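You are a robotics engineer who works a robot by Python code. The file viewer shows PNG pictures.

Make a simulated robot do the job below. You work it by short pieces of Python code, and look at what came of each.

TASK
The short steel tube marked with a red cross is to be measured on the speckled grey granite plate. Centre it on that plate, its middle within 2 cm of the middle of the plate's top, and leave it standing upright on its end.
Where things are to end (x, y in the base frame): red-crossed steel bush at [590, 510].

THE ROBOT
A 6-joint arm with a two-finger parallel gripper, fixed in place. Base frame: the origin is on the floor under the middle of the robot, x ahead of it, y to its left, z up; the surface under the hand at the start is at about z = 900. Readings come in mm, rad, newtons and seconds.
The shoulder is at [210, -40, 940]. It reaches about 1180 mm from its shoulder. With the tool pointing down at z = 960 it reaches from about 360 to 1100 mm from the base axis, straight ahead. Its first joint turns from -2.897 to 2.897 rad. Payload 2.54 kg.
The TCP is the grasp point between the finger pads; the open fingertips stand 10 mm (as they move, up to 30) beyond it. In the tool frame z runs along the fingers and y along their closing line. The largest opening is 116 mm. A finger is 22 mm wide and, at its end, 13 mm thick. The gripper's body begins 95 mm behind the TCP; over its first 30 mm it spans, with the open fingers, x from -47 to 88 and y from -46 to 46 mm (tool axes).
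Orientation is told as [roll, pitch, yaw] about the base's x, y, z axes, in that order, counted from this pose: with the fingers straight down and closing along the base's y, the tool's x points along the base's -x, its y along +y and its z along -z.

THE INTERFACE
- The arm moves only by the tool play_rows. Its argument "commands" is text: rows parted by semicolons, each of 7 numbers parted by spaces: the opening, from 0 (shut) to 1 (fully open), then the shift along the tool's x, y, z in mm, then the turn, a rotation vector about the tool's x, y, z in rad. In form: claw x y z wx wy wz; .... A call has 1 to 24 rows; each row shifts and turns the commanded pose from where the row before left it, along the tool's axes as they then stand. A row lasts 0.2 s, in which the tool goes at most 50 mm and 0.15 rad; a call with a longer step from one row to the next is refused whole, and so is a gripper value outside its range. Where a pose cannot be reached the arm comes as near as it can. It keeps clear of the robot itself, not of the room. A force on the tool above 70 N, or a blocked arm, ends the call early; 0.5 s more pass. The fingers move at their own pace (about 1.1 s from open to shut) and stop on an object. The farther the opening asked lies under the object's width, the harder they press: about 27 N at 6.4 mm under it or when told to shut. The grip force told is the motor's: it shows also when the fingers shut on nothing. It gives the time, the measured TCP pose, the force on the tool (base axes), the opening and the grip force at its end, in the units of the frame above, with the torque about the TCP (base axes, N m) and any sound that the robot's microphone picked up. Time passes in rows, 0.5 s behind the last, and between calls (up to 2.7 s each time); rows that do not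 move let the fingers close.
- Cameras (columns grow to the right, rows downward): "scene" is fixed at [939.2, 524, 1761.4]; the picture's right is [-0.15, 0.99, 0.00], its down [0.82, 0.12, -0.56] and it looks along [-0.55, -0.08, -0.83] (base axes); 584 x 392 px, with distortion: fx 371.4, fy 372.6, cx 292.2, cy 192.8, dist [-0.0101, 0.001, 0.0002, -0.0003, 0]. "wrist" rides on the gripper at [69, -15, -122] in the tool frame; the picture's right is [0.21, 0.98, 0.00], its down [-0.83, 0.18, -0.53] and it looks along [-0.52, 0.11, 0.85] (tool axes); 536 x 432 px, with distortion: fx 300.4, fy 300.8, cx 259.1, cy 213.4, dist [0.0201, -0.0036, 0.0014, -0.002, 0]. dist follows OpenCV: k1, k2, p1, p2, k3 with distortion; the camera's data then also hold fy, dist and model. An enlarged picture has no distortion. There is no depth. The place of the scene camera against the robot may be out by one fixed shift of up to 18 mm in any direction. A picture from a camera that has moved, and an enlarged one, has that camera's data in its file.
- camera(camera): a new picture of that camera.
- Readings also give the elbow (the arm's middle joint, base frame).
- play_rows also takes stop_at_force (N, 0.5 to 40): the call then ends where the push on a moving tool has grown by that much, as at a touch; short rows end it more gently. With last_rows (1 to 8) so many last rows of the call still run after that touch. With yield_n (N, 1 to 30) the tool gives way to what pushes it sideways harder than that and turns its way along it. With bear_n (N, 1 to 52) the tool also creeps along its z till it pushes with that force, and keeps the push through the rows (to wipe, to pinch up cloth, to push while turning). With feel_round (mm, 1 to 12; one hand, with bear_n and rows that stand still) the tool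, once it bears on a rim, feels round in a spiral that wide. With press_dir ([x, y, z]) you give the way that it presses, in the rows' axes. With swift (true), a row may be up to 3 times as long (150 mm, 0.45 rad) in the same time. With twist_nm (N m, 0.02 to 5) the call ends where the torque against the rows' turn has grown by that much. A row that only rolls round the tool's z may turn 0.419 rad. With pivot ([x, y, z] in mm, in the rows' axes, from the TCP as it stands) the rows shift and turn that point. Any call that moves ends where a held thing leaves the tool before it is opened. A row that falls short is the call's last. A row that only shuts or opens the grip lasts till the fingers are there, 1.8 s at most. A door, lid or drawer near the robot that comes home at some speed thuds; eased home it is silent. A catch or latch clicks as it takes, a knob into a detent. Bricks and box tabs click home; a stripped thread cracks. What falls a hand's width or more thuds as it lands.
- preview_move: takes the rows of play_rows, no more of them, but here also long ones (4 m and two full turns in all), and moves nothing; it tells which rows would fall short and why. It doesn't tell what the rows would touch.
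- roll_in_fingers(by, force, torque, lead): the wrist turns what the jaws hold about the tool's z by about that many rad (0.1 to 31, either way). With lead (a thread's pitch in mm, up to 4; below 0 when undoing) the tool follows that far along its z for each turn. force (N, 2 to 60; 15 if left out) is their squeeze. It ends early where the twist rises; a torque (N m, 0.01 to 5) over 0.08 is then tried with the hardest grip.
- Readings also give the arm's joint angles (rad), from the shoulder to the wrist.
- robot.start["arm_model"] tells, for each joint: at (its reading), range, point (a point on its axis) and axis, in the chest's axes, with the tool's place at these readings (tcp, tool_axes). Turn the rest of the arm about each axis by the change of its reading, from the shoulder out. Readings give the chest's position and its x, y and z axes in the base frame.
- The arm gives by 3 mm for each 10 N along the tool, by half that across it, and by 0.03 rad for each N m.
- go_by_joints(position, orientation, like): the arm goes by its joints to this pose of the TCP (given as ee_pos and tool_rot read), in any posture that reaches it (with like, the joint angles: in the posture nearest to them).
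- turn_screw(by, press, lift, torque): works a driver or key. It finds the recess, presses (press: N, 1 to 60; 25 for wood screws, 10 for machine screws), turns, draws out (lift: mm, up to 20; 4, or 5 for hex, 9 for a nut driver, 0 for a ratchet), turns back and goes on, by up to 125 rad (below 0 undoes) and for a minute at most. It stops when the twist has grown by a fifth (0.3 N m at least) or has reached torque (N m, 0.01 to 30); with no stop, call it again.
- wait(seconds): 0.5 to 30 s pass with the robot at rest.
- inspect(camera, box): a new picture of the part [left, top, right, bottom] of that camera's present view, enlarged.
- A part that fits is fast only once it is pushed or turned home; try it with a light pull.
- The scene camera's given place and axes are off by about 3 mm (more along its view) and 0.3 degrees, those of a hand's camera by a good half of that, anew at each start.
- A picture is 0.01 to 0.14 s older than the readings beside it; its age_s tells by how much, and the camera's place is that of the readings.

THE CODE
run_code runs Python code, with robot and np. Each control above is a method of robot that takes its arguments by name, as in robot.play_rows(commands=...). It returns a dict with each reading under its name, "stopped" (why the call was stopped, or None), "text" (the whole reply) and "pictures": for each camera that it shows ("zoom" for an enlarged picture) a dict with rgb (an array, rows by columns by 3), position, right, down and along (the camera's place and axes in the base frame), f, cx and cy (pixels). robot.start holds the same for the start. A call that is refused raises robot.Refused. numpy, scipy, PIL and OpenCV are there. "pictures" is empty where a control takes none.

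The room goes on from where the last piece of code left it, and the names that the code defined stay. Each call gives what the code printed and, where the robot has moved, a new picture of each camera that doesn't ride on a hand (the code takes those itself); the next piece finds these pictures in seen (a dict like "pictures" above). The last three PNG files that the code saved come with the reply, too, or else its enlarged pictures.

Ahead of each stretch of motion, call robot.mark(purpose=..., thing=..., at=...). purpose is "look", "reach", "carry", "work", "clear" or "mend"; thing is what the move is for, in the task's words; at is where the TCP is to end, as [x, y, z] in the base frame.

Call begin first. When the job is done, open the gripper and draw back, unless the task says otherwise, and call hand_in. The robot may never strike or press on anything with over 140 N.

Request:
begin()

```text
The code runs in /workdir/runs/start0.
time_s: 0.0
ee_pos: [128.9, 415.2, 1227.2]
tool_rot: [0.002, 0.0, 0.0]
force: [0.4, 0.2, 0.3]
wrist_torque: [0.01, -0.01, 0.0]
grip_width: 116.1
grip_force: 0.1
joint angles: [-1.745, -0.052, 0.0, 1.344, 0.0, 1.571, 1.745]
elbow: [216.5, -60.9, 1382.3]
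chest position: [210.8, 0.4, 939.8]
chest axes: [[1.0, -0.0002, -0.0004], [0.0002, 1.0, -0.0007], [0.0004, 0.0007, 1.0]]
at 0 s; pictures: scene
```

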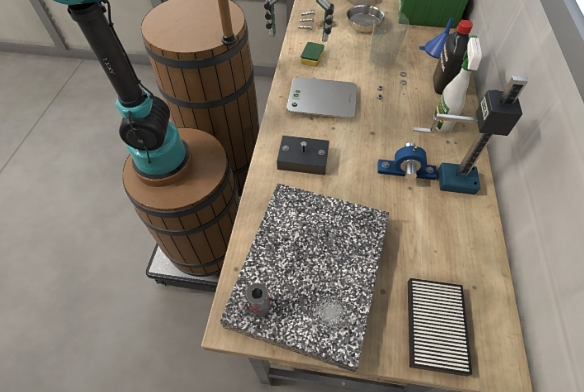

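```python
from PIL import Image
print(robot.start.keys())
print(robot.start['arm_model'])
p=robot.start['pictures']['scene']
print({k:v for k,v in p.items() if k!='rgb'})
Image.fromarray(p['rgb']).resize((1168,784),Image.LANCZOS).save('s0.png')
z1=robot.inspect(camera='scene',box=[220,265,300,335])['pictures']['zoom']
print({k:v for k,v in z1.items() if k!='rgb'}, z1['rgb'].shape)
Image.fromarray(z1['rgb']).save('z1.png')
w=robot.camera(camera='wrist')['pictures']['wrist']
print({k:v for k,v in w.items() if k!='rgb'})
Image.fromarray(w['rgb']).save('w0.png')
```

```text
dict_keys(['stopped', 'text', 'time_s', 'ee_pos', 'tool_rot', 'force', 'wrist_torque', 'grip_width', 'grip_force', 'joint angles', 'elbow', 'chest position', 'chest axes', 'pictures', 'arm_model'])
{'at': [-1.7455, -0.05236, 0.0, 1.3439, 0.00035, 1.57045, 1.74568], 'range': [[-2.86234, 2.86234], [-0.90757, 1.46608], [0.0, 0.0], [0.48869, 2.9147], [-2.86234, 2.86234], [-2.00713, 2.00713], [-3.00197, 3.00197]], 'point': [[-0.3, -40.5, -159.2], [-0.4, -40.6, 0.8], [0.8, -47.6, 134.1], [3.5, -63.8, 445.3], [-63.4, 314.9, 534.3], [-80.8, 413.4, 534.4], [-80.8, 413.5, 469.4]], 'axis': [[0.0004, 0.0007, -1.0], [0.0, 0.0, 0.0], [0.0, 0.0, 0.0], [0.0, 0.0, 0.0], [-0.1739, 0.9848, 0.0006], [-0.9848, -0.1739, -0.0002], [0.0, 0.0009, -1.0]], 'slides': [False, False, False, False, False, False, False], 'tcp': [-80.8, 413.6, 289.4], 'tool_axes': [[-1.0, 0.0001, 0.0], [0.0001, 1.0, 0.0009], [0.0, 0.0009, -1.0]]}
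{'position': array([ 939.2,  524. , 1761.4]), 'right': array([-0.1479,  0.989 ,  0.    ]), 'down': array([ 0.819 ,  0.1225, -0.5605]), 'along': array([-0.5544, -0.0829, -0.8281]), 'f': 371.4, 'cx': 292.2, 'cy': 192.8, 'fy': 372.6, 'dist': array([-0.0101,  0.001 ,  0.0002, -0.0003,  0.    ]), 'model': 'radial', 'age_s': 0.112}
{'position': array([ 939.2,  524. , 1761.4]), 'right': array([-0.1479,  0.989 ,  0.    ]), 'down': array([ 0.819 ,  0.1225, -0.5605]), 'along': array([-0.5544, -0.0829, -0.8281]), 'f': 2078.9, 'cx': 472.2, 'cy': -403.1, 'age_s': 0.112} (391, 584, 3)
{'position': array([  60.4,  399.5, 1348.9]), 'right': array([-0.2136,  0.977 ,  0.0016]), 'down': array([0.8265, 0.1798, 0.5335]), 'along': array([ 0.5209,  0.1152, -0.8458]), 'f': 300.4, 'cx': 259.1, 'cy': 213.4, 'fy': 300.8, 'dist': array([ 0.0201, -0.0036,  0.0014, -0.002 ,  0.    ]), 'model': 'radial', 'age_s': 0.116}
at 0 s; pictures: s0.png, z1.png, w0.png
```

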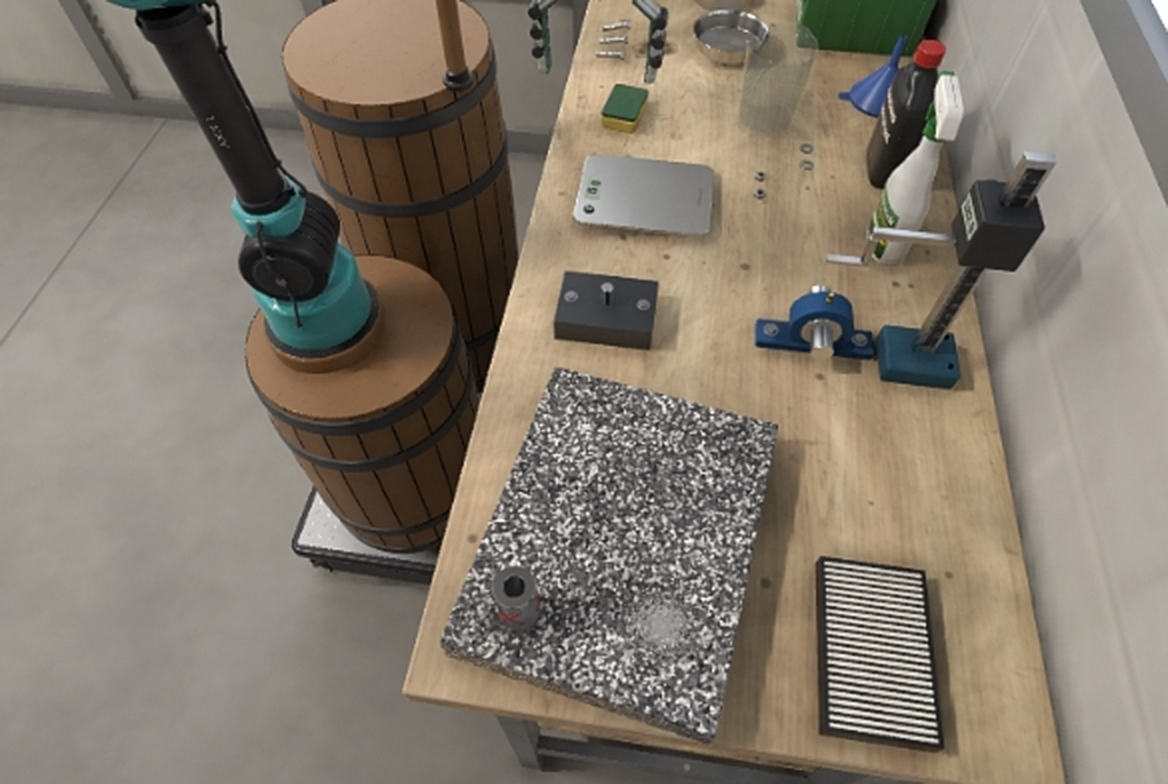

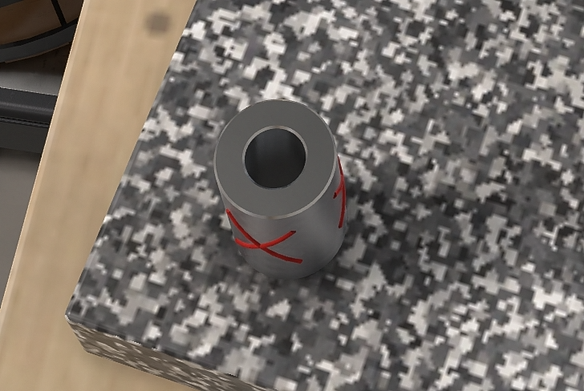

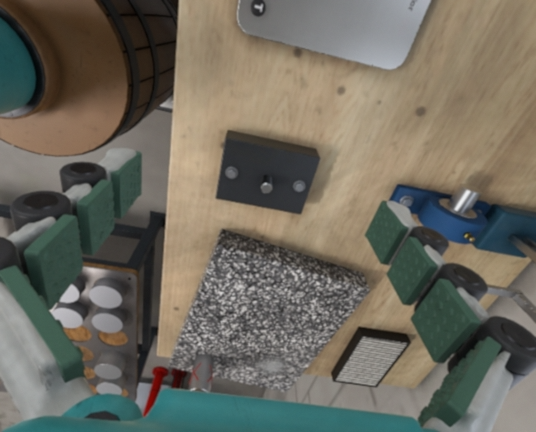

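```python
z2=robot.inspect(camera='scene',box=[200,170,410,380])['pictures']['zoom']
Image.fromarray(z2['rgb']).resize((1168,782),Image.LANCZOS).save('z2.png')
z3=robot.inspect(camera='scene',box=[295,285,365,335])['pictures']['zoom']
Image.fromarray(z3['rgb']).save('z3.png')
z4=robot.inspect(camera='wrist',box=[160,215,385,400])['pictures']['zoom']
print(z4['rgb'].shape)
Image.fromarray(z4['rgb']).resize((z4['rgb'].shape[1]*2,z4['rgb'].shape[0]*2),Image.LANCZOS).save('z4.png')
```

```text
(434, 536, 3)
at 0 s; pictures: z2.png, z3.png, z4.png
```

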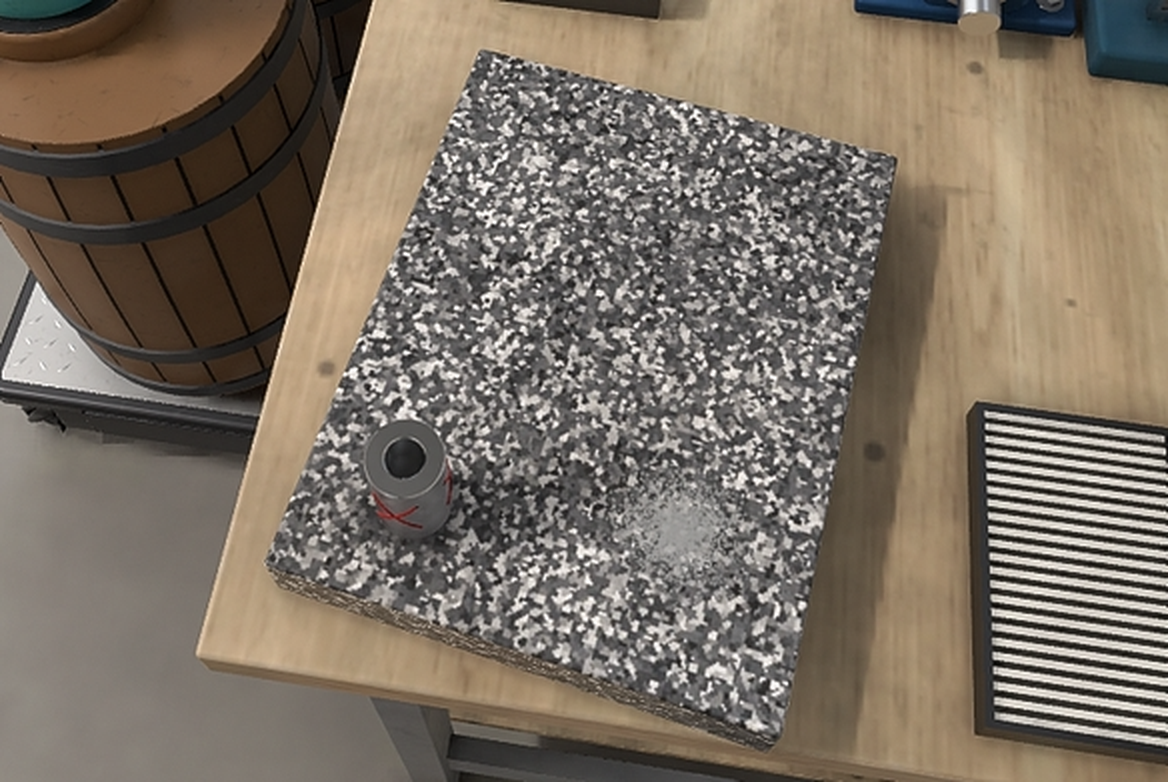

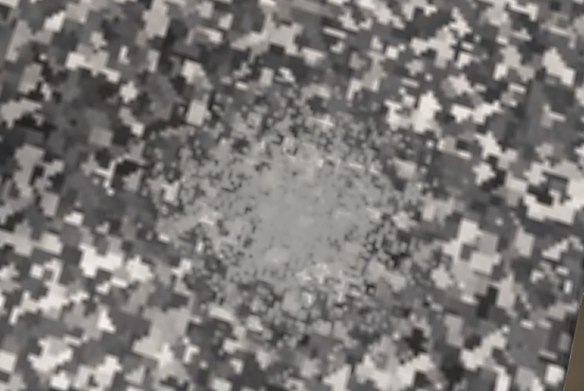

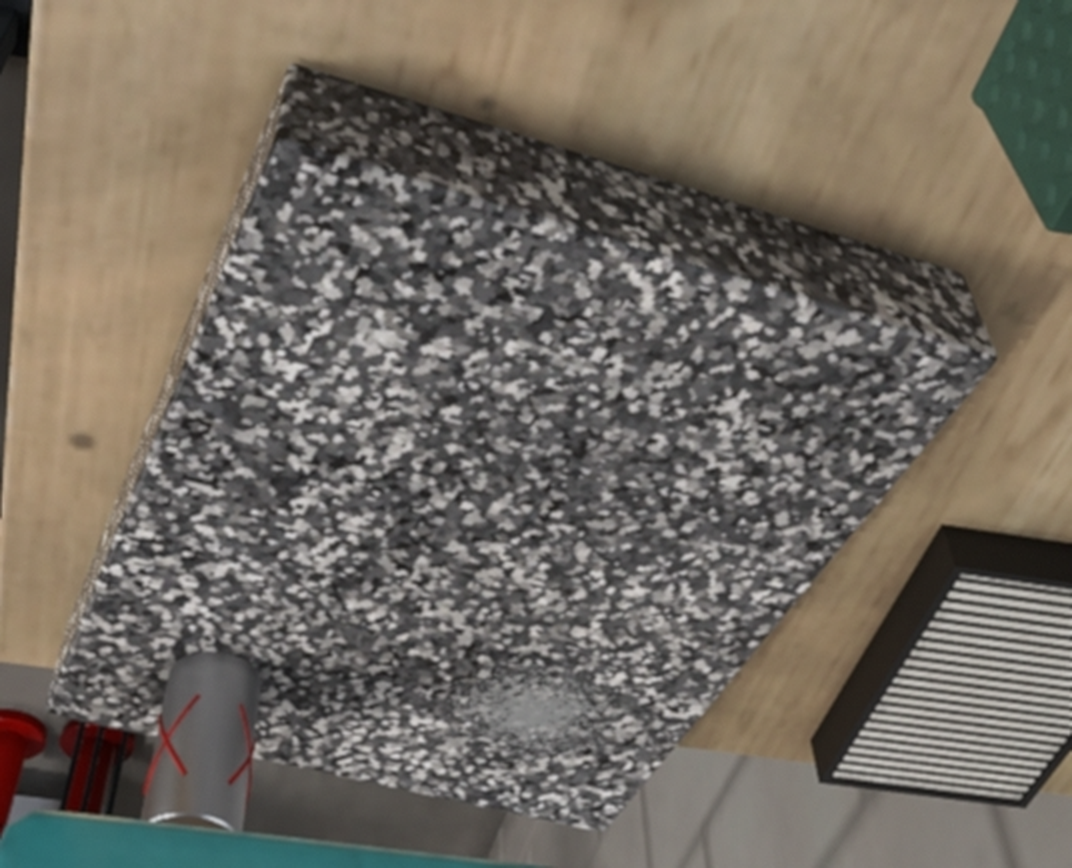

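```python
import cv2
def ray(p,u,v):
    if 'dist' in p:
        K=np.array([[p['f'],0,p['cx']],[0,p.get('fy',p['f']),p['cy']],[0,0,1]])
        x,y=cv2.undistortPoints(np.array([[[u,v]]],float),K,np.array(p['dist']))[0,0]
    else:
        x=(u-p['cx'])/p['f'];y=(v-p['cy'])/p.get('fy',p['f'])
    d=x*p['right']+y*p['down']+p['along']
    return np.array(p['position'],float),d/np.linalg.norm(d)
def onz(p,u,v,z):
    o,d=ray(p,u,v);return o+d*(z-o[2])/d[2]
def tri(*rs):
    A=np.zeros((3,3));b=np.zeros(3)
    for o,d in rs:
        M=np.eye(3)-np.outer(d,d);A+=M;b+=M@o
    X=np.linalg.solve(A,b)
    return X,[round(float(np.linalg.norm(np.cross(X-o,d))),1) for o,d in rs]
def proj(p,X):
    X=np.atleast_2d(X)-p['position']
    c=np.stack([X@p['right'],X@p['down'],X@p['along']],1)
    K=np.array([[p['f'],0,p['cx']],[0,p.get('fy',p['f']),p['cy']],[0,0,1]])
    return cv2.projectPoints(c,np.zeros(3),np.zeros(3),K,np.array(p.get('dist',np.zeros(5))))[0][:,0]
np.set_printoptions(precision=2,suppress=True)
S=[(481,50),(897,157),(775,738),(266,562)]
W=[(280,140),(996,354),(603,829),(49,706)]
for s,w_ in zip(S,W):
    print(tri(ray(z2,s[0]/2,s[1]/2),ray(z4,w_[0]/2,w_[1]/2)))
print('knot',tri(ray(z2,326/2,368/2),ray(z4,81/2,441/2)))
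for z in (940,950,960):
    P=np.array([onz(z2,s[0]/2,s[1]/2,z) for s in S]);print(z,P,P.mean(0),np.linalg.norm(P-np.roll(P,1,0),axis=1))
for z in (1000,1010,1020,1030):
    print(z,onz(z1,275.5,157.5,z),np.linalg.norm(onz(z1,214,158,z)-onz(z1,338,158,z)))
print(onz(z1,290,222,950))
```

```text
(array([376.11, 400.5 , 955.8 ]), [0.1, 0.1])
(array([422.87, 692.18, 954.38]), [2.8, 2.8])
(array([795.89, 631.68, 952.13]), [0.4, 0.4])
(array([746.25, 340.2 , 951.41]), [1.1, 1.1])
knot (array([608.63, 336.22, 906.18]), [0.4, 0.4])
940 [[365.07 397.93 940.  ]
 [412.12 697.95 940.  ]
 [793.66 633.65 940.  ]
 [743.52 336.45 940.  ]] [578.59 516.49 940.  ] [383.41 303.69 386.91 301.4 ]
950 [[372.06 399.47 950.  ]
 [418.54 695.83 950.  ]
 [795.43 632.31 950.  ]
 [745.9  338.74 950.  ]] [582.98 516.59 950.  ] [378.74 299.99 382.2  297.73]
960 [[379.05 401.   960.  ]
 [424.95 693.71 960.  ]
 [797.2  630.98 960.  ]
 [748.28 341.02 960.  ]] [587.37 516.68 960.  ] [374.08 296.29 377.49 294.06]
1000 [ 690.74  412.47 1000.  ] 46.37122956403571
1010 [ 694.    413.93 1010.  ] 45.76220369637047
1020 [ 697.26  415.4  1020.  ] 45.153177828705125
1030 [ 700.53  416.86 1030.  ] 44.54415196103991
[698.89 415.93 950.  ]
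at 0 s; pictures: none, as the robot has not moved
```

```python
from PIL import ImageDraw
from scipy.spatial.transform import Rotation as Rot
def overlay(p,c,r,z0,z1_,fn,s=2):
    im=Image.fromarray(p['rgb']);im=im.resize((im.width*s,im.height*s),Image.LANCZOS);d=ImageDraw.Draw(im)
    t=np.linspace(0,2*np.pi,60)
    for z in (z0,z1_):
        uv=(proj(p,np.stack([c[0]+r*np.cos(t),c[1]+r*np.sin(t),0*t+z],1))+.5)*s-.5
        for u,v in uv:d.ellipse([u-1,v-1,u+1,v+1],fill=(0,255,0))
    im.save(fn)
overlay(z1,(699,416),22.5,953,1025,'o1.png')
overlay(z4,(699,416),22.5,953,1025,'o2.png')
R0=np.diag([-1.,1,-1])
def Rof(rpy): return Rot.from_euler('xyz',rpy).as_matrix()@R0
def mkrows(p0,R,pts,claws):
    out=[];p=np.array(p0,float)
    for q,c in zip(pts,claws):
        d=R.T@(np.array(q)-p);p=np.array(q,float)
        out.append(f"{c:.3f} {d[0]:.2f} {d[1]:.2f} {d[2]:.2f} 0 0 0")
    return '; '.join(out)
def ease(n):
    t=np.arange(1,n+1)/n;return t*t*(3-2*t)
def bez(P,s):
    P=[np.array(x,float) for x in P];s=np.array(s)[:,None]
    Q=P
    while len(Q)>1:Q=[a*(1-s)+b*s for a,b in zip(Q[:-1],Q[1:])]
    return Q[0]
p0=np.array(robot.start['ee_pos'])
pts=bez([p0,[600,416,1210],[699,416,1095]],ease(20))
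print(np.linalg.norm(np.diff(np.vstack([p0,pts]),axis=0),axis=1))
cmd=mkrows(p0,Rof(robot.start['tool_rot']),pts,[1]*20)
print(robot.preview_move(commands=cmd)['text'])
```

```text
[ 6.82 19.29 29.81 38.16 44.28 48.21 50.07 50.08 48.51 45.66 41.86 37.43
 32.68 27.87 23.2  18.75 14.54 10.48  6.43  2.21]
every row is in reach
at 0 s; pictures: scene, o1.png, o2.png
```

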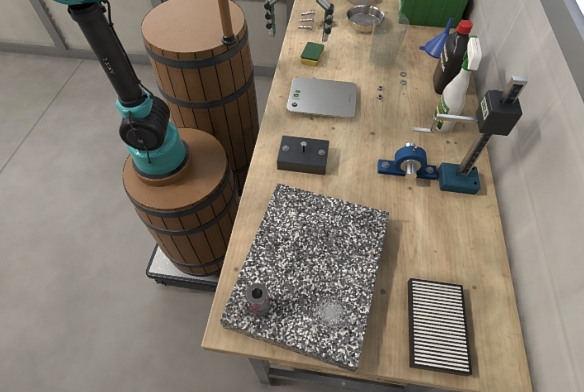

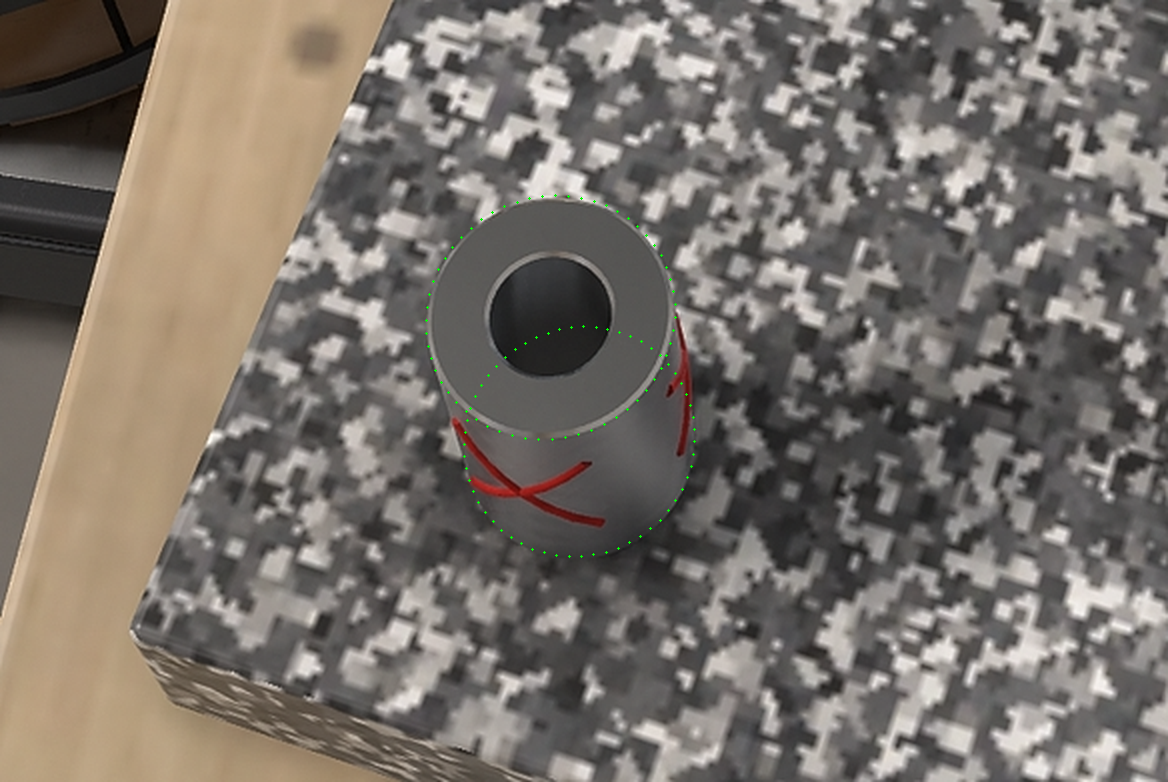

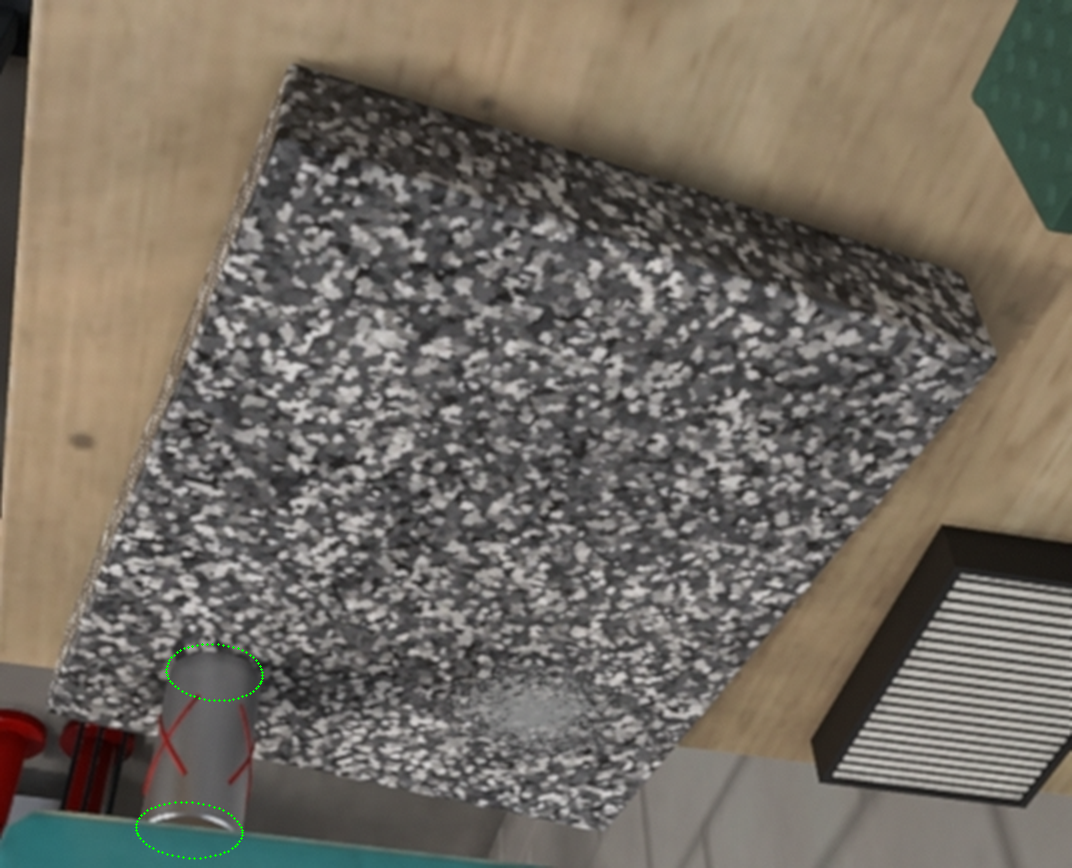

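```python
robot.mark(purpose='reach',thing='short steel tube marked with a red cross',at=[701,415,1000])
n=22
pts=bez([p0,[620,415,1210],[701,415,1080]],ease(n))
print(np.linalg.norm(np.diff(np.vstack([p0,pts]),axis=0),axis=1).max())
cl=[1]*12+[0.75]*10
r=robot.play_rows(commands=mkrows(p0,Rof(robot.start['tool_rot']),pts,cl))
print(r['text'])
w1=robot.camera(camera='wrist')['pictures']['wrist']
overlay(w1,(699,416),22.5,953,1025,'o1.png')
```

```text
46.95063489427272
time_s: 5.5
ee_pos: [702.0, 414.4, 1080.6]
tool_rot: [0.002, 0.004, 0.0]
force: [0.9, 0.4, -0.2]
wrist_torque: [-0.01, -0.01, 0.02]
grip_width: 87.0
grip_force: 0.0
joint angles: [-0.745, 0.403, 0.0, 1.625, 0.003, 1.571, 0.744]
elbow: [338.4, 78.2, 1349.1]
joints allow a turn about the tool's z of: [2.269, -3.665]
chest position: [211.2, 0.7, 939.7]
chest axes: [[1.0, 0.0, -0.0008], [0.0, 1.0, -0.001], [0.0008, 0.001, 1.0]]
at 5 s; pictures: scene, o1.png
```

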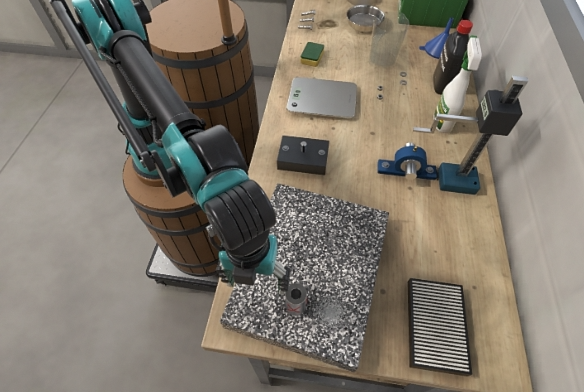

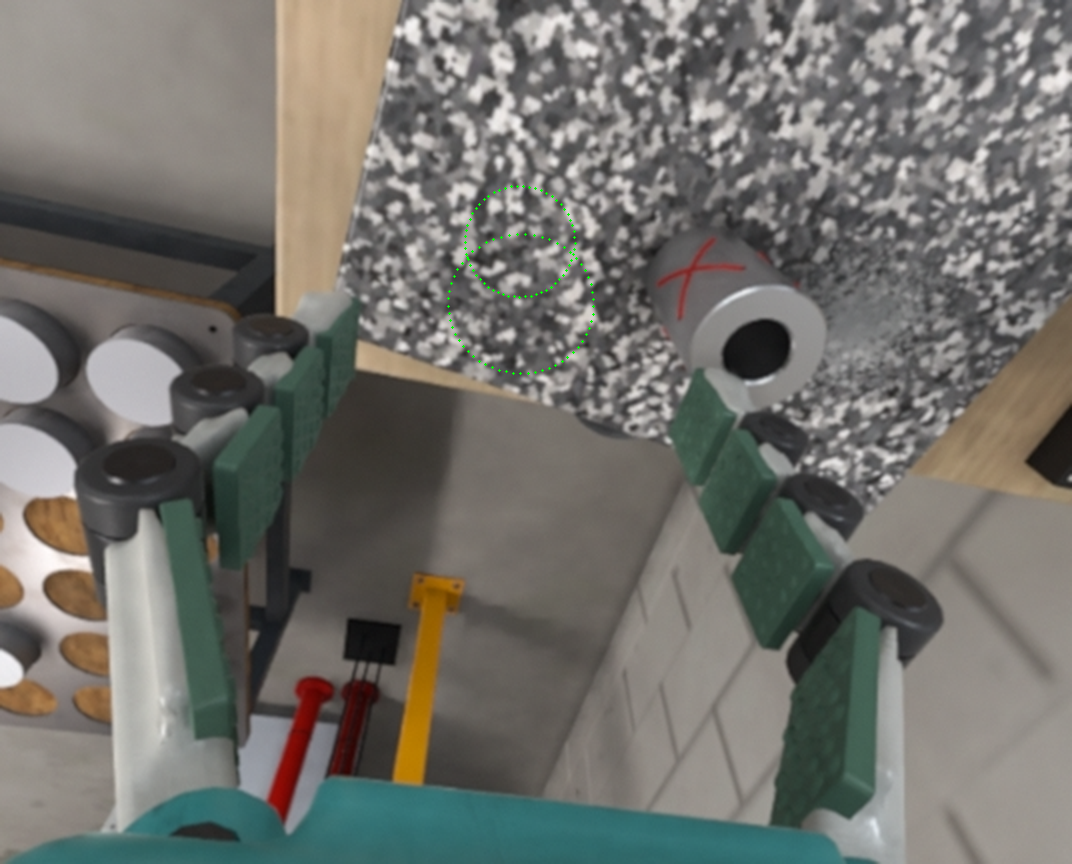

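```python
za=robot.inspect(camera='scene',box=[258,265,338,335])['pictures']['zoom']
Image.fromarray(za['rgb']).resize((1168,782),Image.LANCZOS).save('za.png')
w2=robot.camera(camera='wrist')['pictures']['wrist']
zb=robot.inspect(camera='wrist',box=[300,100,440,220])['pictures']['zoom']
Image.fromarray(zb['rgb']).resize((zb['rgb'].shape[1]*2,zb['rgb'].shape[0]*2),Image.LANCZOS).save('zb.png')
Image.fromarray(w2['rgb']).resize((1072,864),Image.LANCZOS).save('w2.png')
print(onz(w1,757/2,348/2,1025))
```

```text
[ 695.83  493.2  1025.  ]
at 5 s; pictures: za.png, zb.png, w2.png
```

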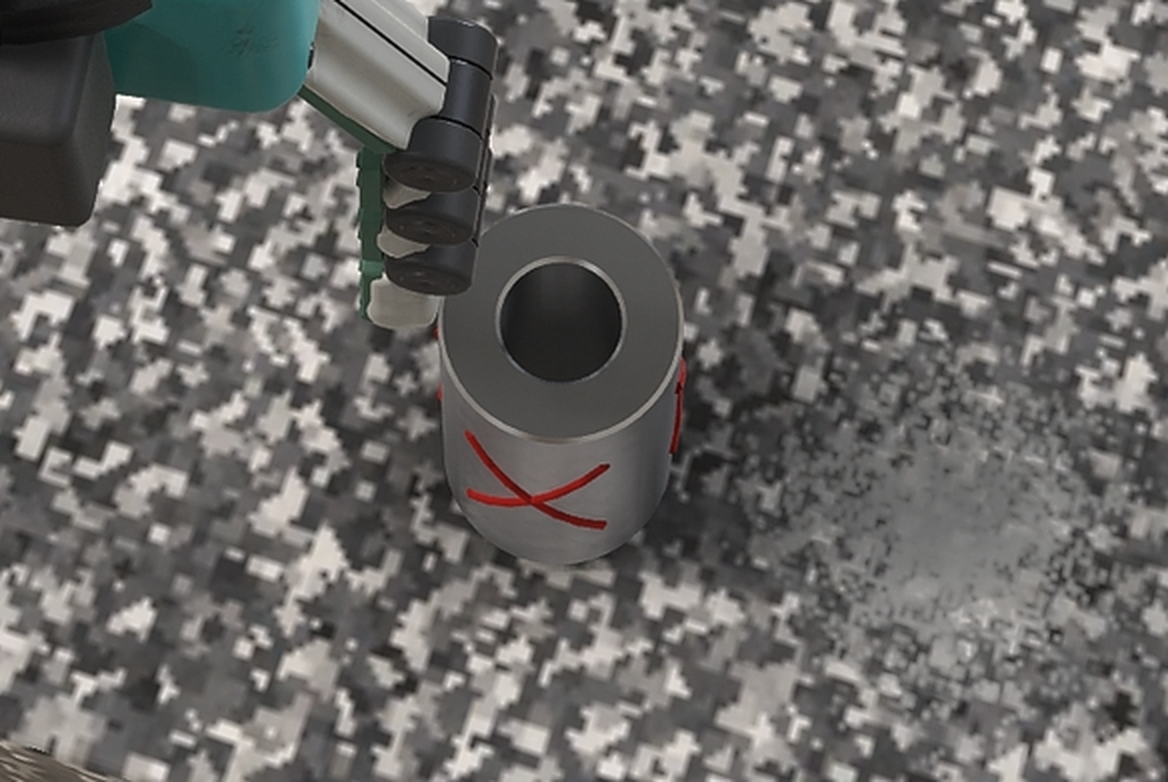

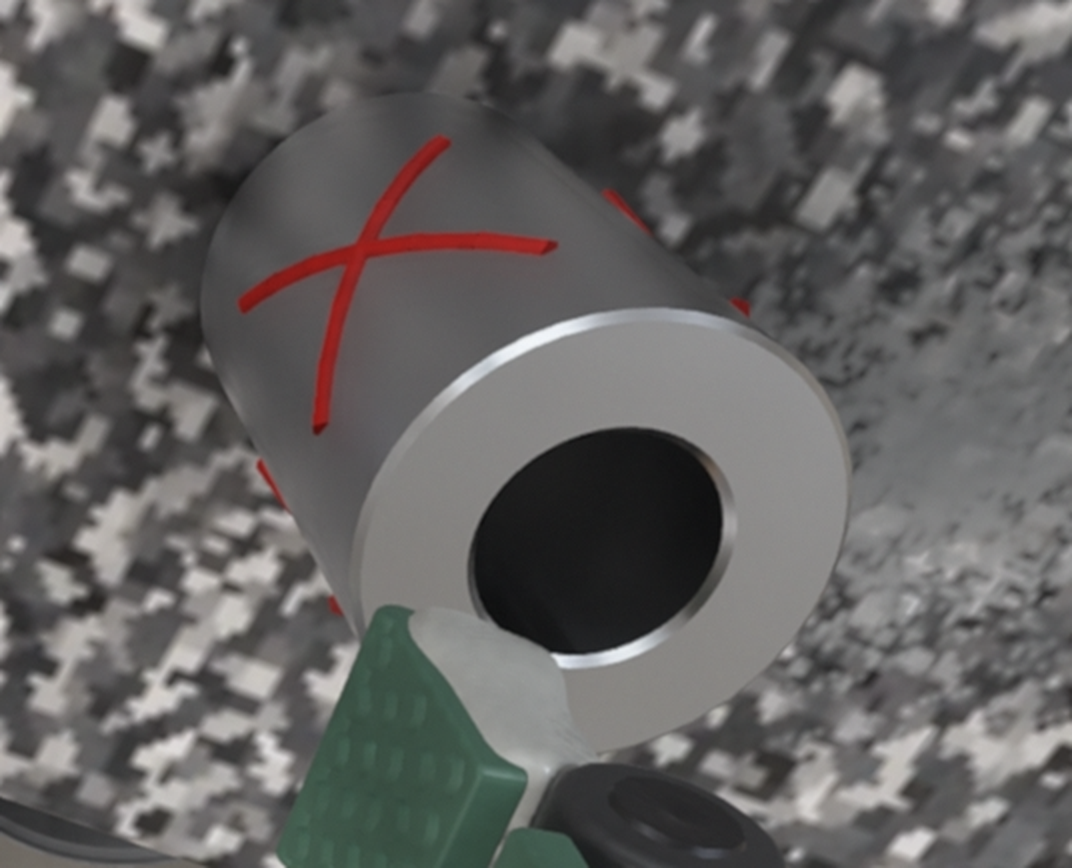

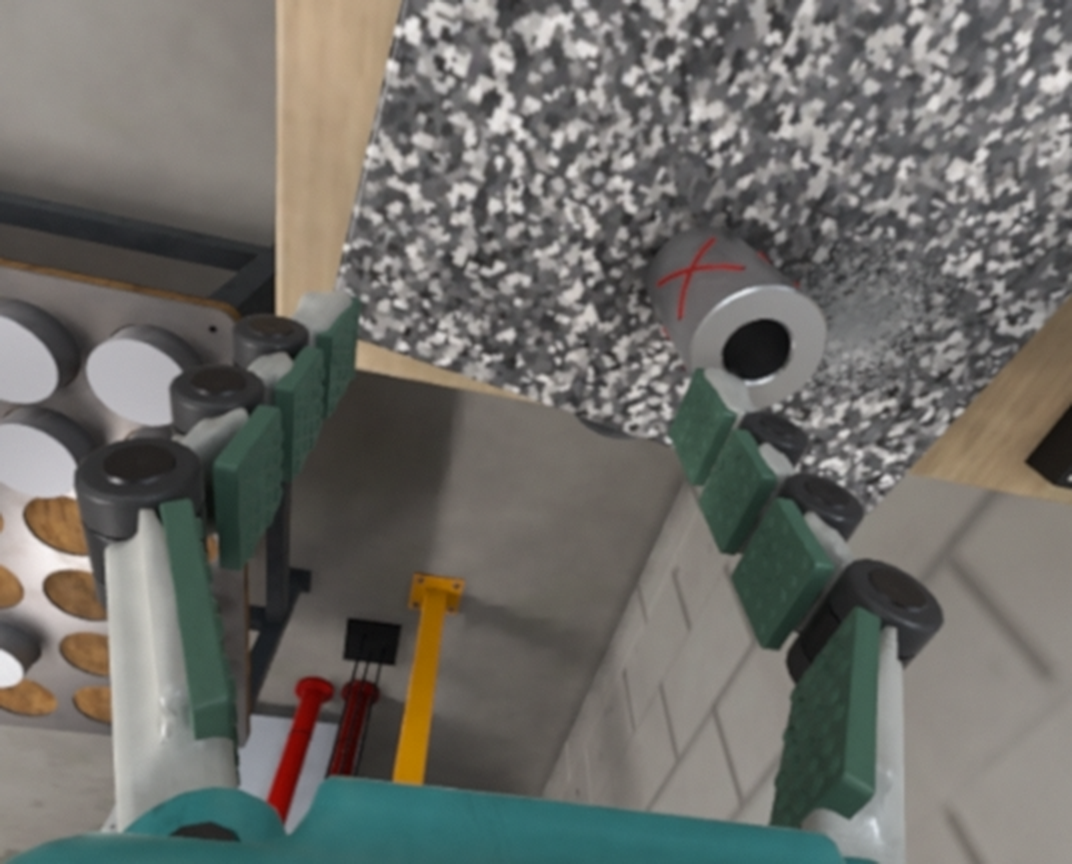

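```python
from scipy.optimize import least_squares
print(tri(ray(za,561/2,319/2),ray(zb,603/2,547/2)))
top_w=[(352,570),(392,455),(500,350),(650,307),(780,345),(851,480),(815,610),(700,715),(610,752)]
bot_w=[(202,300),(225,205),(310,122),(420,92)]
top_s=[(570,203),(683,320),(560,443),(440,340),(650,238),(645,410),(480,415)]
bot_s=[(560,563),(490,540),(630,540),(665,490)]
def circ(p,pts,z):
    P=np.array([onz(p,(u+.5)/2-.5,(v+.5)/2-.5,z)[:2] for u,v in pts])
    f=least_squares(lambda x:np.linalg.norm(P-x[:2],axis=1)-x[2],[696,493,22]);return f.x,np.abs(f.fun).max()
for z in (1016,1020,1025,1030):print(z,circ(zb,top_w,z),circ(za,top_s,z))
for z in (945,950,955):print(z,circ(zb,bot_w,z),circ(za,bot_s,z))
# plate corner / edges as seen by wrist
for z in (950,953):
    print([onz(w2,u/2,v/2,z) for u,v in [(403,0),(345,250),(360,342),(668,445),(910,472),(1071,297)]])
```

```text
(array([ 692.52,  492.33, 1032.77]), [2.8, 2.8])
1016 (array([700.05, 498.34,  22.93]), np.float64(0.17312923123368762)) (array([685.12, 493.63,  22.5 ]), np.float64(0.27978421516226604))
1020 (array([698.61, 496.23,  22.44]), np.float64(0.16941201828076302)) (array([686.49, 493.79,  22.38]), np.float64(0.2782828276574776))
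1025 (array([696.81, 493.6 ,  21.82]), np.float64(0.16476550085358)) (array([688.19, 494.  ,  22.23]), np.float64(0.276406091667166))
1030 (array([695.01, 490.97,  21.21]), np.float64(0.16011898363624155)) (array([689.9 , 494.2 ,  22.08]), np.float64(0.2745293544684735))
945 (array([698.15, 495.19,  21.73]), np.float64(0.14616927560477322)) (array([686.56, 494.12,  22.24]), np.float64(0.13593951351744238))
950 (array([696.89, 493.34,  21.3 ]), np.float64(0.1433288331382343)) (array([688.11, 494.3 ,  22.1 ]), np.float64(0.1351069588794367))
955 (array([695.62, 491.49,  20.88]), np.float64(0.14048838709229727)) (array([689.66, 494.49,  21.97]), np.float64(0.13427442303044756))
[array([628.34, 359.61, 950.  ]), array([718.16, 345.62, 950.  ]), array([758.66, 354.94, 950.  ]), array([781.83, 511.23, 950.  ]), array([770.58, 639.24, 950.  ]), array([670.85, 654.7 , 950.  ])]
[array([628.39, 360.09, 953.  ]), array([717.15, 346.27, 953.  ]), array([757.17, 355.48, 953.  ]), array([780.06, 509.91, 953.  ]), array([768.94, 636.4 , 953.  ]), array([670.4 , 651.68, 953.  ])]
at 5 s; pictures: none, as the robot has not moved
```

```python
o,d=ray(zb,385/2,605/2);print('tip',o+d*((414.4+43.5-o[1])/d[1]))
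robot.mark(purpose='reach',thing='short steel tube marked with a red cross',at=[697,494,997])
pc=np.array([701,415,1080.])
Rc=Rof(robot.start['tool_rot'])
pts=bez([pc,[696.5,494,1080],[696.5,494.5,1062]],ease(6))
r=robot.play_rows(commands=mkrows(pc,Rc,pts,[0.75]*6));pc=pts[-1]
print(r['text'])
w3=robot.camera(camera='wrist')['pictures']['wrist']
overlay(w3,(697,494),22,948,1023,'o1.png')
zc=robot.inspect(camera='wrist',box=[195,90,325,220])['pictures']['zoom']
overlay(zc,(697,494),22,948,1023,'o2.png')
```

```text
tip [ 688.07  457.9  1069.42]
time_s: 7.0
ee_pos: [698.3, 494.4, 1063.2]
tool_rot: [0.0, 0.004, 0.002]
force: [0.2, 0.3, -0.1]
wrist_torque: [0.01, 0.0, 0.03]
grip_width: 87.0
grip_force: 0.0
joint angles: [-0.831, 0.536, 0.0, 1.602, 0.003, 1.571, 0.829]
elbow: [360.5, 127.4, 1322.0]
joints allow a turn about the tool's z of: [2.094, -3.84]
chest position: [209.8, 0.7, 939.2]
chest axes: [[1.0, 0.0, -0.0008], [0.0, 1.0, -0.0013], [0.0008, 0.0013, 1.0]]
at 7 s; pictures: scene, o1.png, o2.png
```

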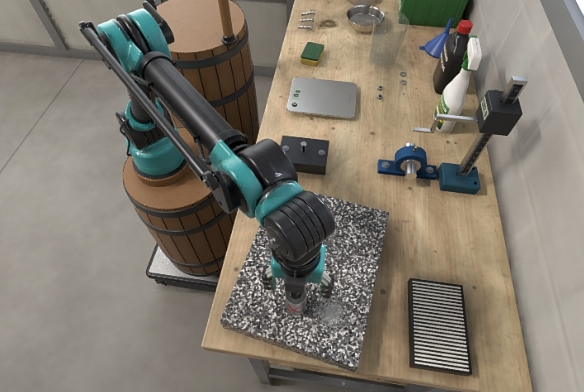

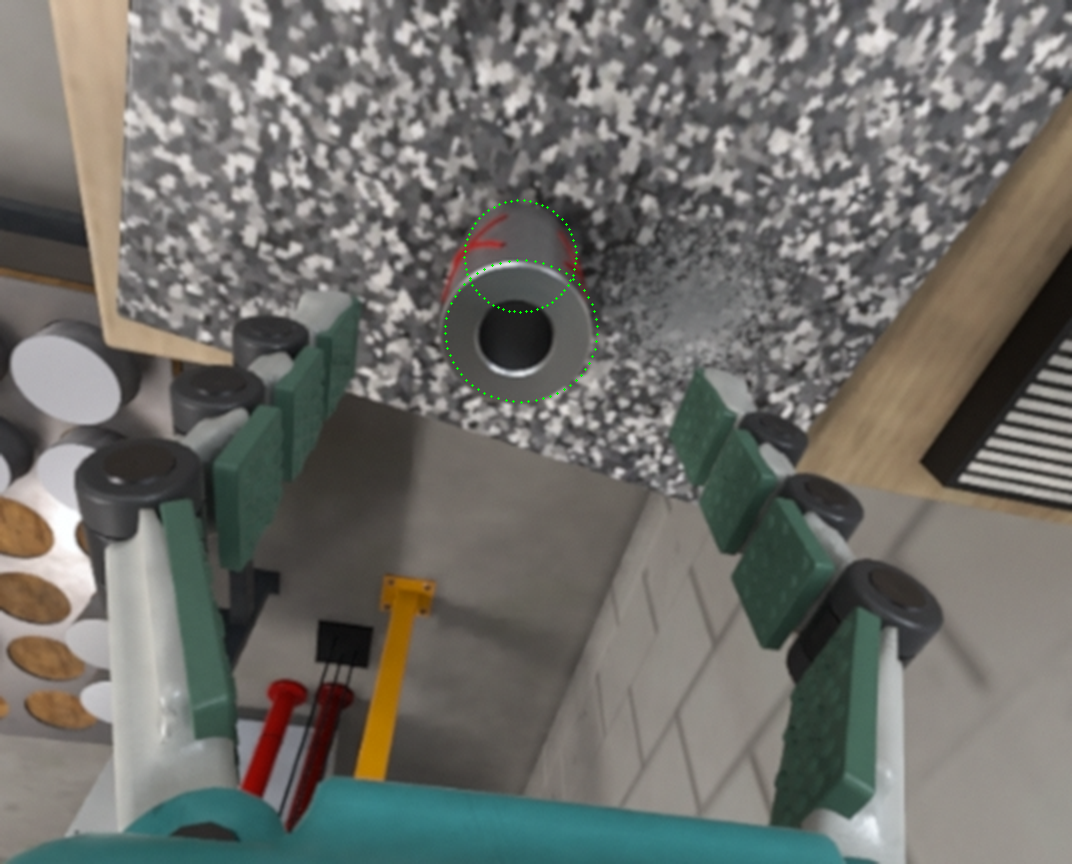

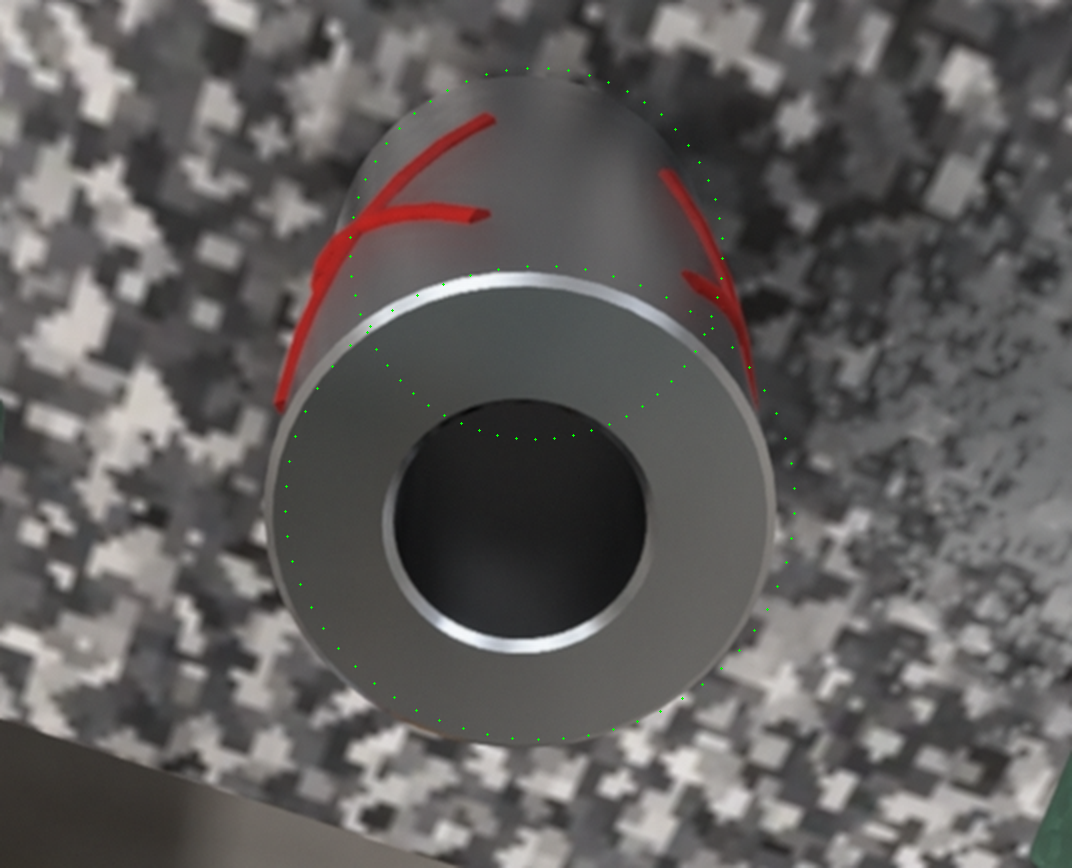

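```python
for (u,v,s) in [(698,368,1),(668,430,1),(360,302,-1),(355,372,-1)]:
    o,d=ray(w3,u/2,v/2);print('tip',o+d*((494.4+s*43.5-o[1])/d[1]))
print(tri(ray(zc,520/2,520/2),ray(zb,603/2,547/2)))
pts=list(bez([pc,[695.5,492.5,1040],[695.5,492.5,993]],ease(6)))
r=robot.play_rows(commands=mkrows(pc,Rc,pts+[pts[-1]]*2,[0.75]*7+[0]));pc=pts[-1]
print(r['text'])
w4=robot.camera(camera='wrist')['pictures']['wrist']
overlay(w4,(697,492.5),21.8,950,1026,'o1.png')
zd=robot.inspect(camera='scene',box=[258,265,338,335])['pictures']['zoom']
Image.fromarray(zd['rgb']).save('zd.png')
```

```text
tip [ 686.18  537.9  1046.09]
tip [ 706.99  537.9  1043.72]
tip [ 689.69  450.9  1040.05]
tip [ 710.38  450.9  1038.8 ]
(array([ 695.21,  491.89, 1028.94]), [0.2, 0.2])
time_s: 10.3
ee_pos: [694.7, 490.6, 995.9]
tool_rot: [0.001, -0.001, 0.001]
force: [0.7, 0.0, 1.9]
mean force: [0.17, 0.42, 0.78]
wrist_torque: [0.08, -0.08, 0.0]
grip_width: 43.4
grip_force: 26.4
joint angles: [-0.829, 0.546, 0.0, 1.77, 0.0, 1.569, 0.829]
elbow: [366.0, 131.2, 1319.1]
joints allow a turn about the tool's z of: [2.094, -3.84]
chest position: [209.7, 0.7, 939.2]
chest axes: [[1.0, 0.0, -0.0008], [0.0, 1.0, -0.0012], [0.0008, 0.0012, 1.0]]
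at 10 s; pictures: scene, o1.png, zd.png
```

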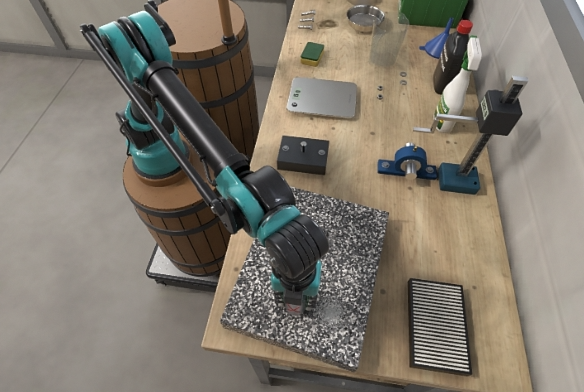

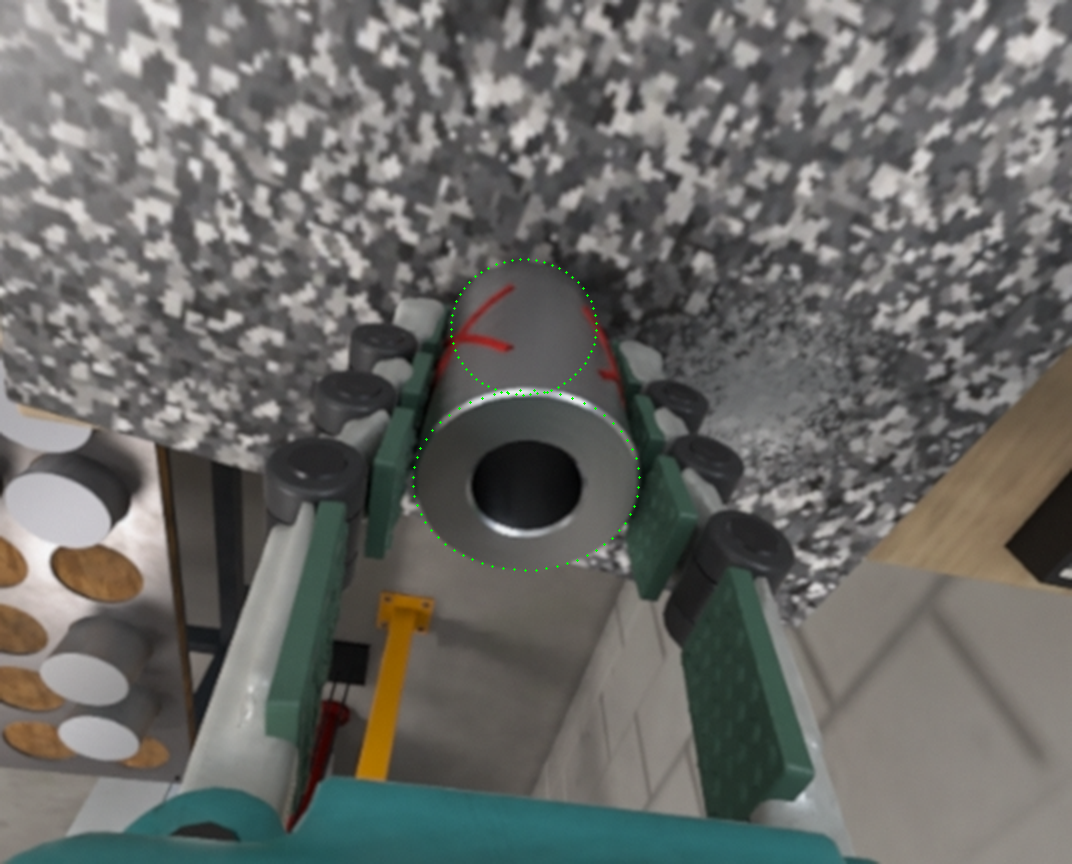

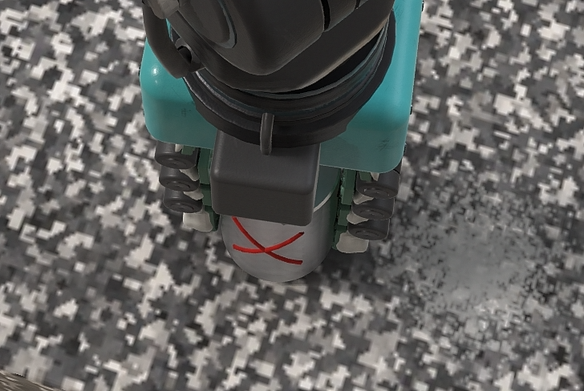

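```python
robot.mark(purpose='carry',thing='short steel tube marked with a red cross',at=[590,513,995])
tg=pc+np.array([-105.5,21,0])
pts=list(bez([pc,pc+[0,0,55],tg+[0,0,55],tg+[0,0,12]],ease(12)))
r=robot.play_rows(commands=mkrows(pc,Rc,pts,[0]*12));pc=pts[-1]
print(r['text'])
w5=robot.camera(camera='wrist')['pictures']['wrist']
e=np.array(r['ee_pos']);off=np.array([697,492.5,950])-[694.7,490.6,995.9]
overlay(w5,(e+off)[:2],21.8,(e+off)[2],(e+off)[2]+76,'o1.png')
```

```text
time_s: 13.1
ee_pos: [590.0, 513.0, 1006.5]
tool_rot: [-0.001, -0.001, 0.001]
force: [-0.5, -0.3, -7.2]
wrist_torque: [0.02, -0.03, 0.02]
grip_width: 43.4
grip_force: 26.5
joint angles: [-0.97, 0.429, 0.0, 1.803, 0.0, 1.571, 0.969]
elbow: [313.6, 112.7, 1343.8]
joints allow a turn about the tool's z of: [1.92, -3.84]
chest position: [209.8, 0.9, 939.2]
chest axes: [[1.0, 0.0, -0.0009], [0.0, 1.0, -0.0015], [0.0009, 0.0015, 1.0]]
at 13 s; pictures: scene, o1.png
```

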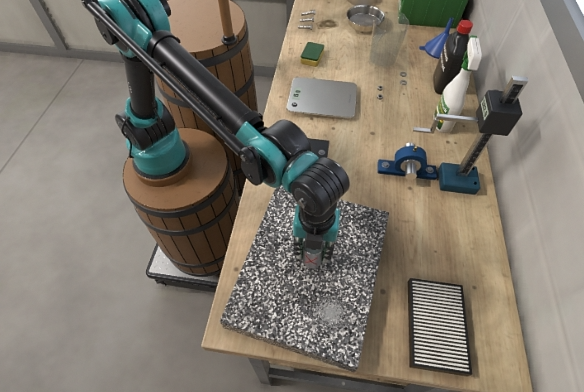

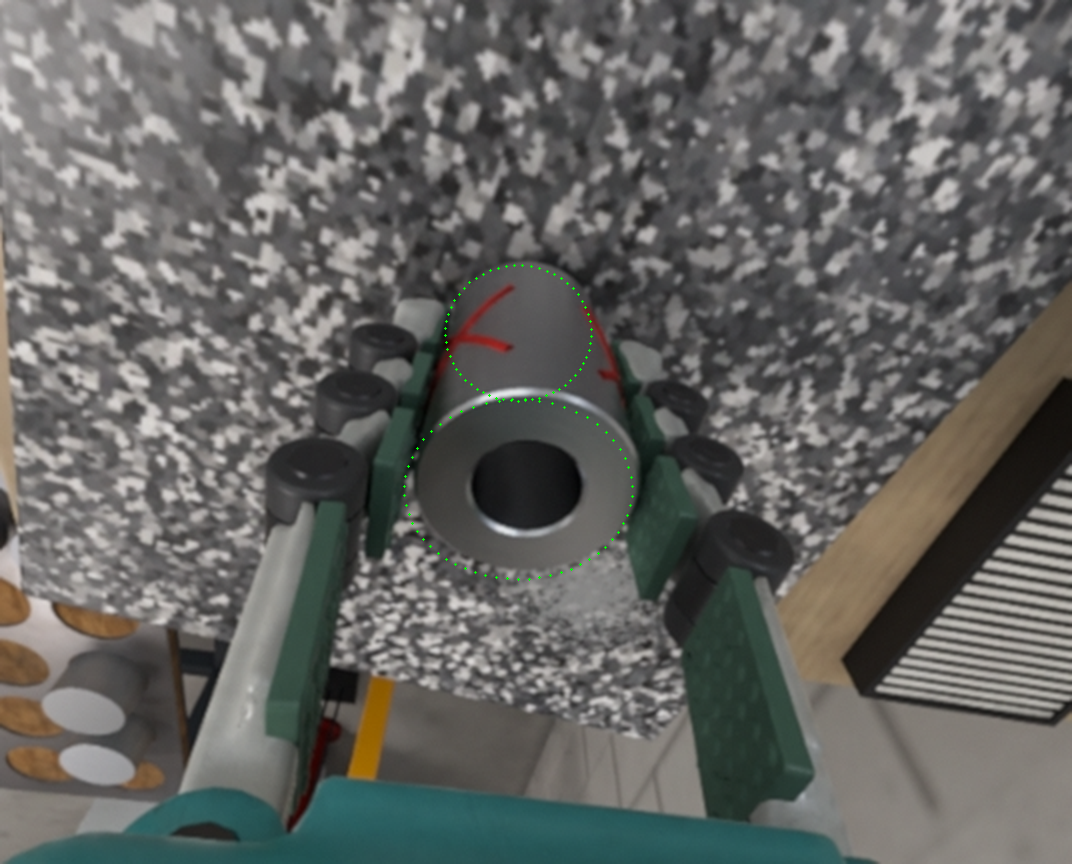

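```python
r=robot.play_rows(commands='; '.join(f'0 0 0 {d} 0 0 0' for d in [3,3,2,1.5,1,1,1,1]),stop_at_force=7)
print(r['text'])
```

```text
time_s: 15.4
ee_pos: [590.6, 511.2, 996.0]
tool_rot: [-0.001, -0.001, 0.001]
force: [0.4, -0.7, -5.9]
wrist_torque: [0.04, 0.01, 0.0]
grip_width: 43.4
grip_force: 27.5
joint angles: [-0.967, 0.435, 0.0, 1.829, 0.0, 1.571, 0.967]
elbow: [317.1, 115.3, 1344.7]
joints allow a turn about the tool's z of: [1.92, -3.84]
chest position: [209.8, 0.9, 939.2]
chest axes: [[1.0, 0.0, -0.0009], [0.0, 1.0, -0.0015], [0.0009, 0.0015, 1.0]]
stopped in row 8: the force on the tool changed by as much as was asked; the commanded pose now lies on the row's line, as far along as the tool got
at 15 s; pictures: scene
```

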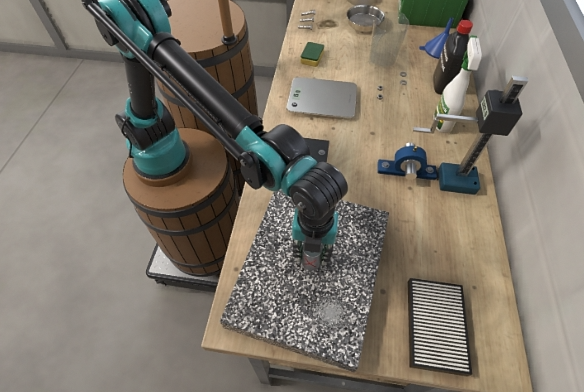

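```python
robot.mark(purpose='clear',thing='short steel tube marked with a red cross',at=[590,511,1160])
r=robot.play_rows(commands='0 0 0 1.2 0 0 0; 0.8 0 0 0 0 0 0; '+'; '.join(f'0.8 0 0 {-d} 0 0 0' for d in [8,20,32,40,35,22,8]))
print(r['text'])
w6=robot.camera(camera='wrist')['pictures']['wrist']
overlay(w6,(591,513),21.8,950,1026,'o1.png')
ze=robot.inspect(camera='scene',box=[200,170,410,380])['pictures']['zoom']
overlay(ze,(583,516.6),22.1,950,1026,'o2.png')
```

```text
time_s: 18.4
ee_pos: [590.2, 512.4, 1161.3]
tool_rot: [-0.001, 0.001, 0.001]
force: [0.0, 0.0, 0.6]
wrist_torque: [-0.02, 0.02, 0.02]
grip_width: 92.9
grip_force: 0.0
joint angles: [-0.967, 0.414, 0.0, 1.415, 0.0, 1.573, 0.967]
elbow: [310.9, 108.0, 1347.2]
joints allow a turn about the tool's z of: [1.92, -3.84]
chest position: [209.7, 0.7, 939.2]
chest axes: [[1.0, 0.0, -0.0007], [0.0, 1.0, -0.0013], [0.0007, 0.0013, 1.0]]
at 18 s; pictures: scene, o1.png, o2.png
```

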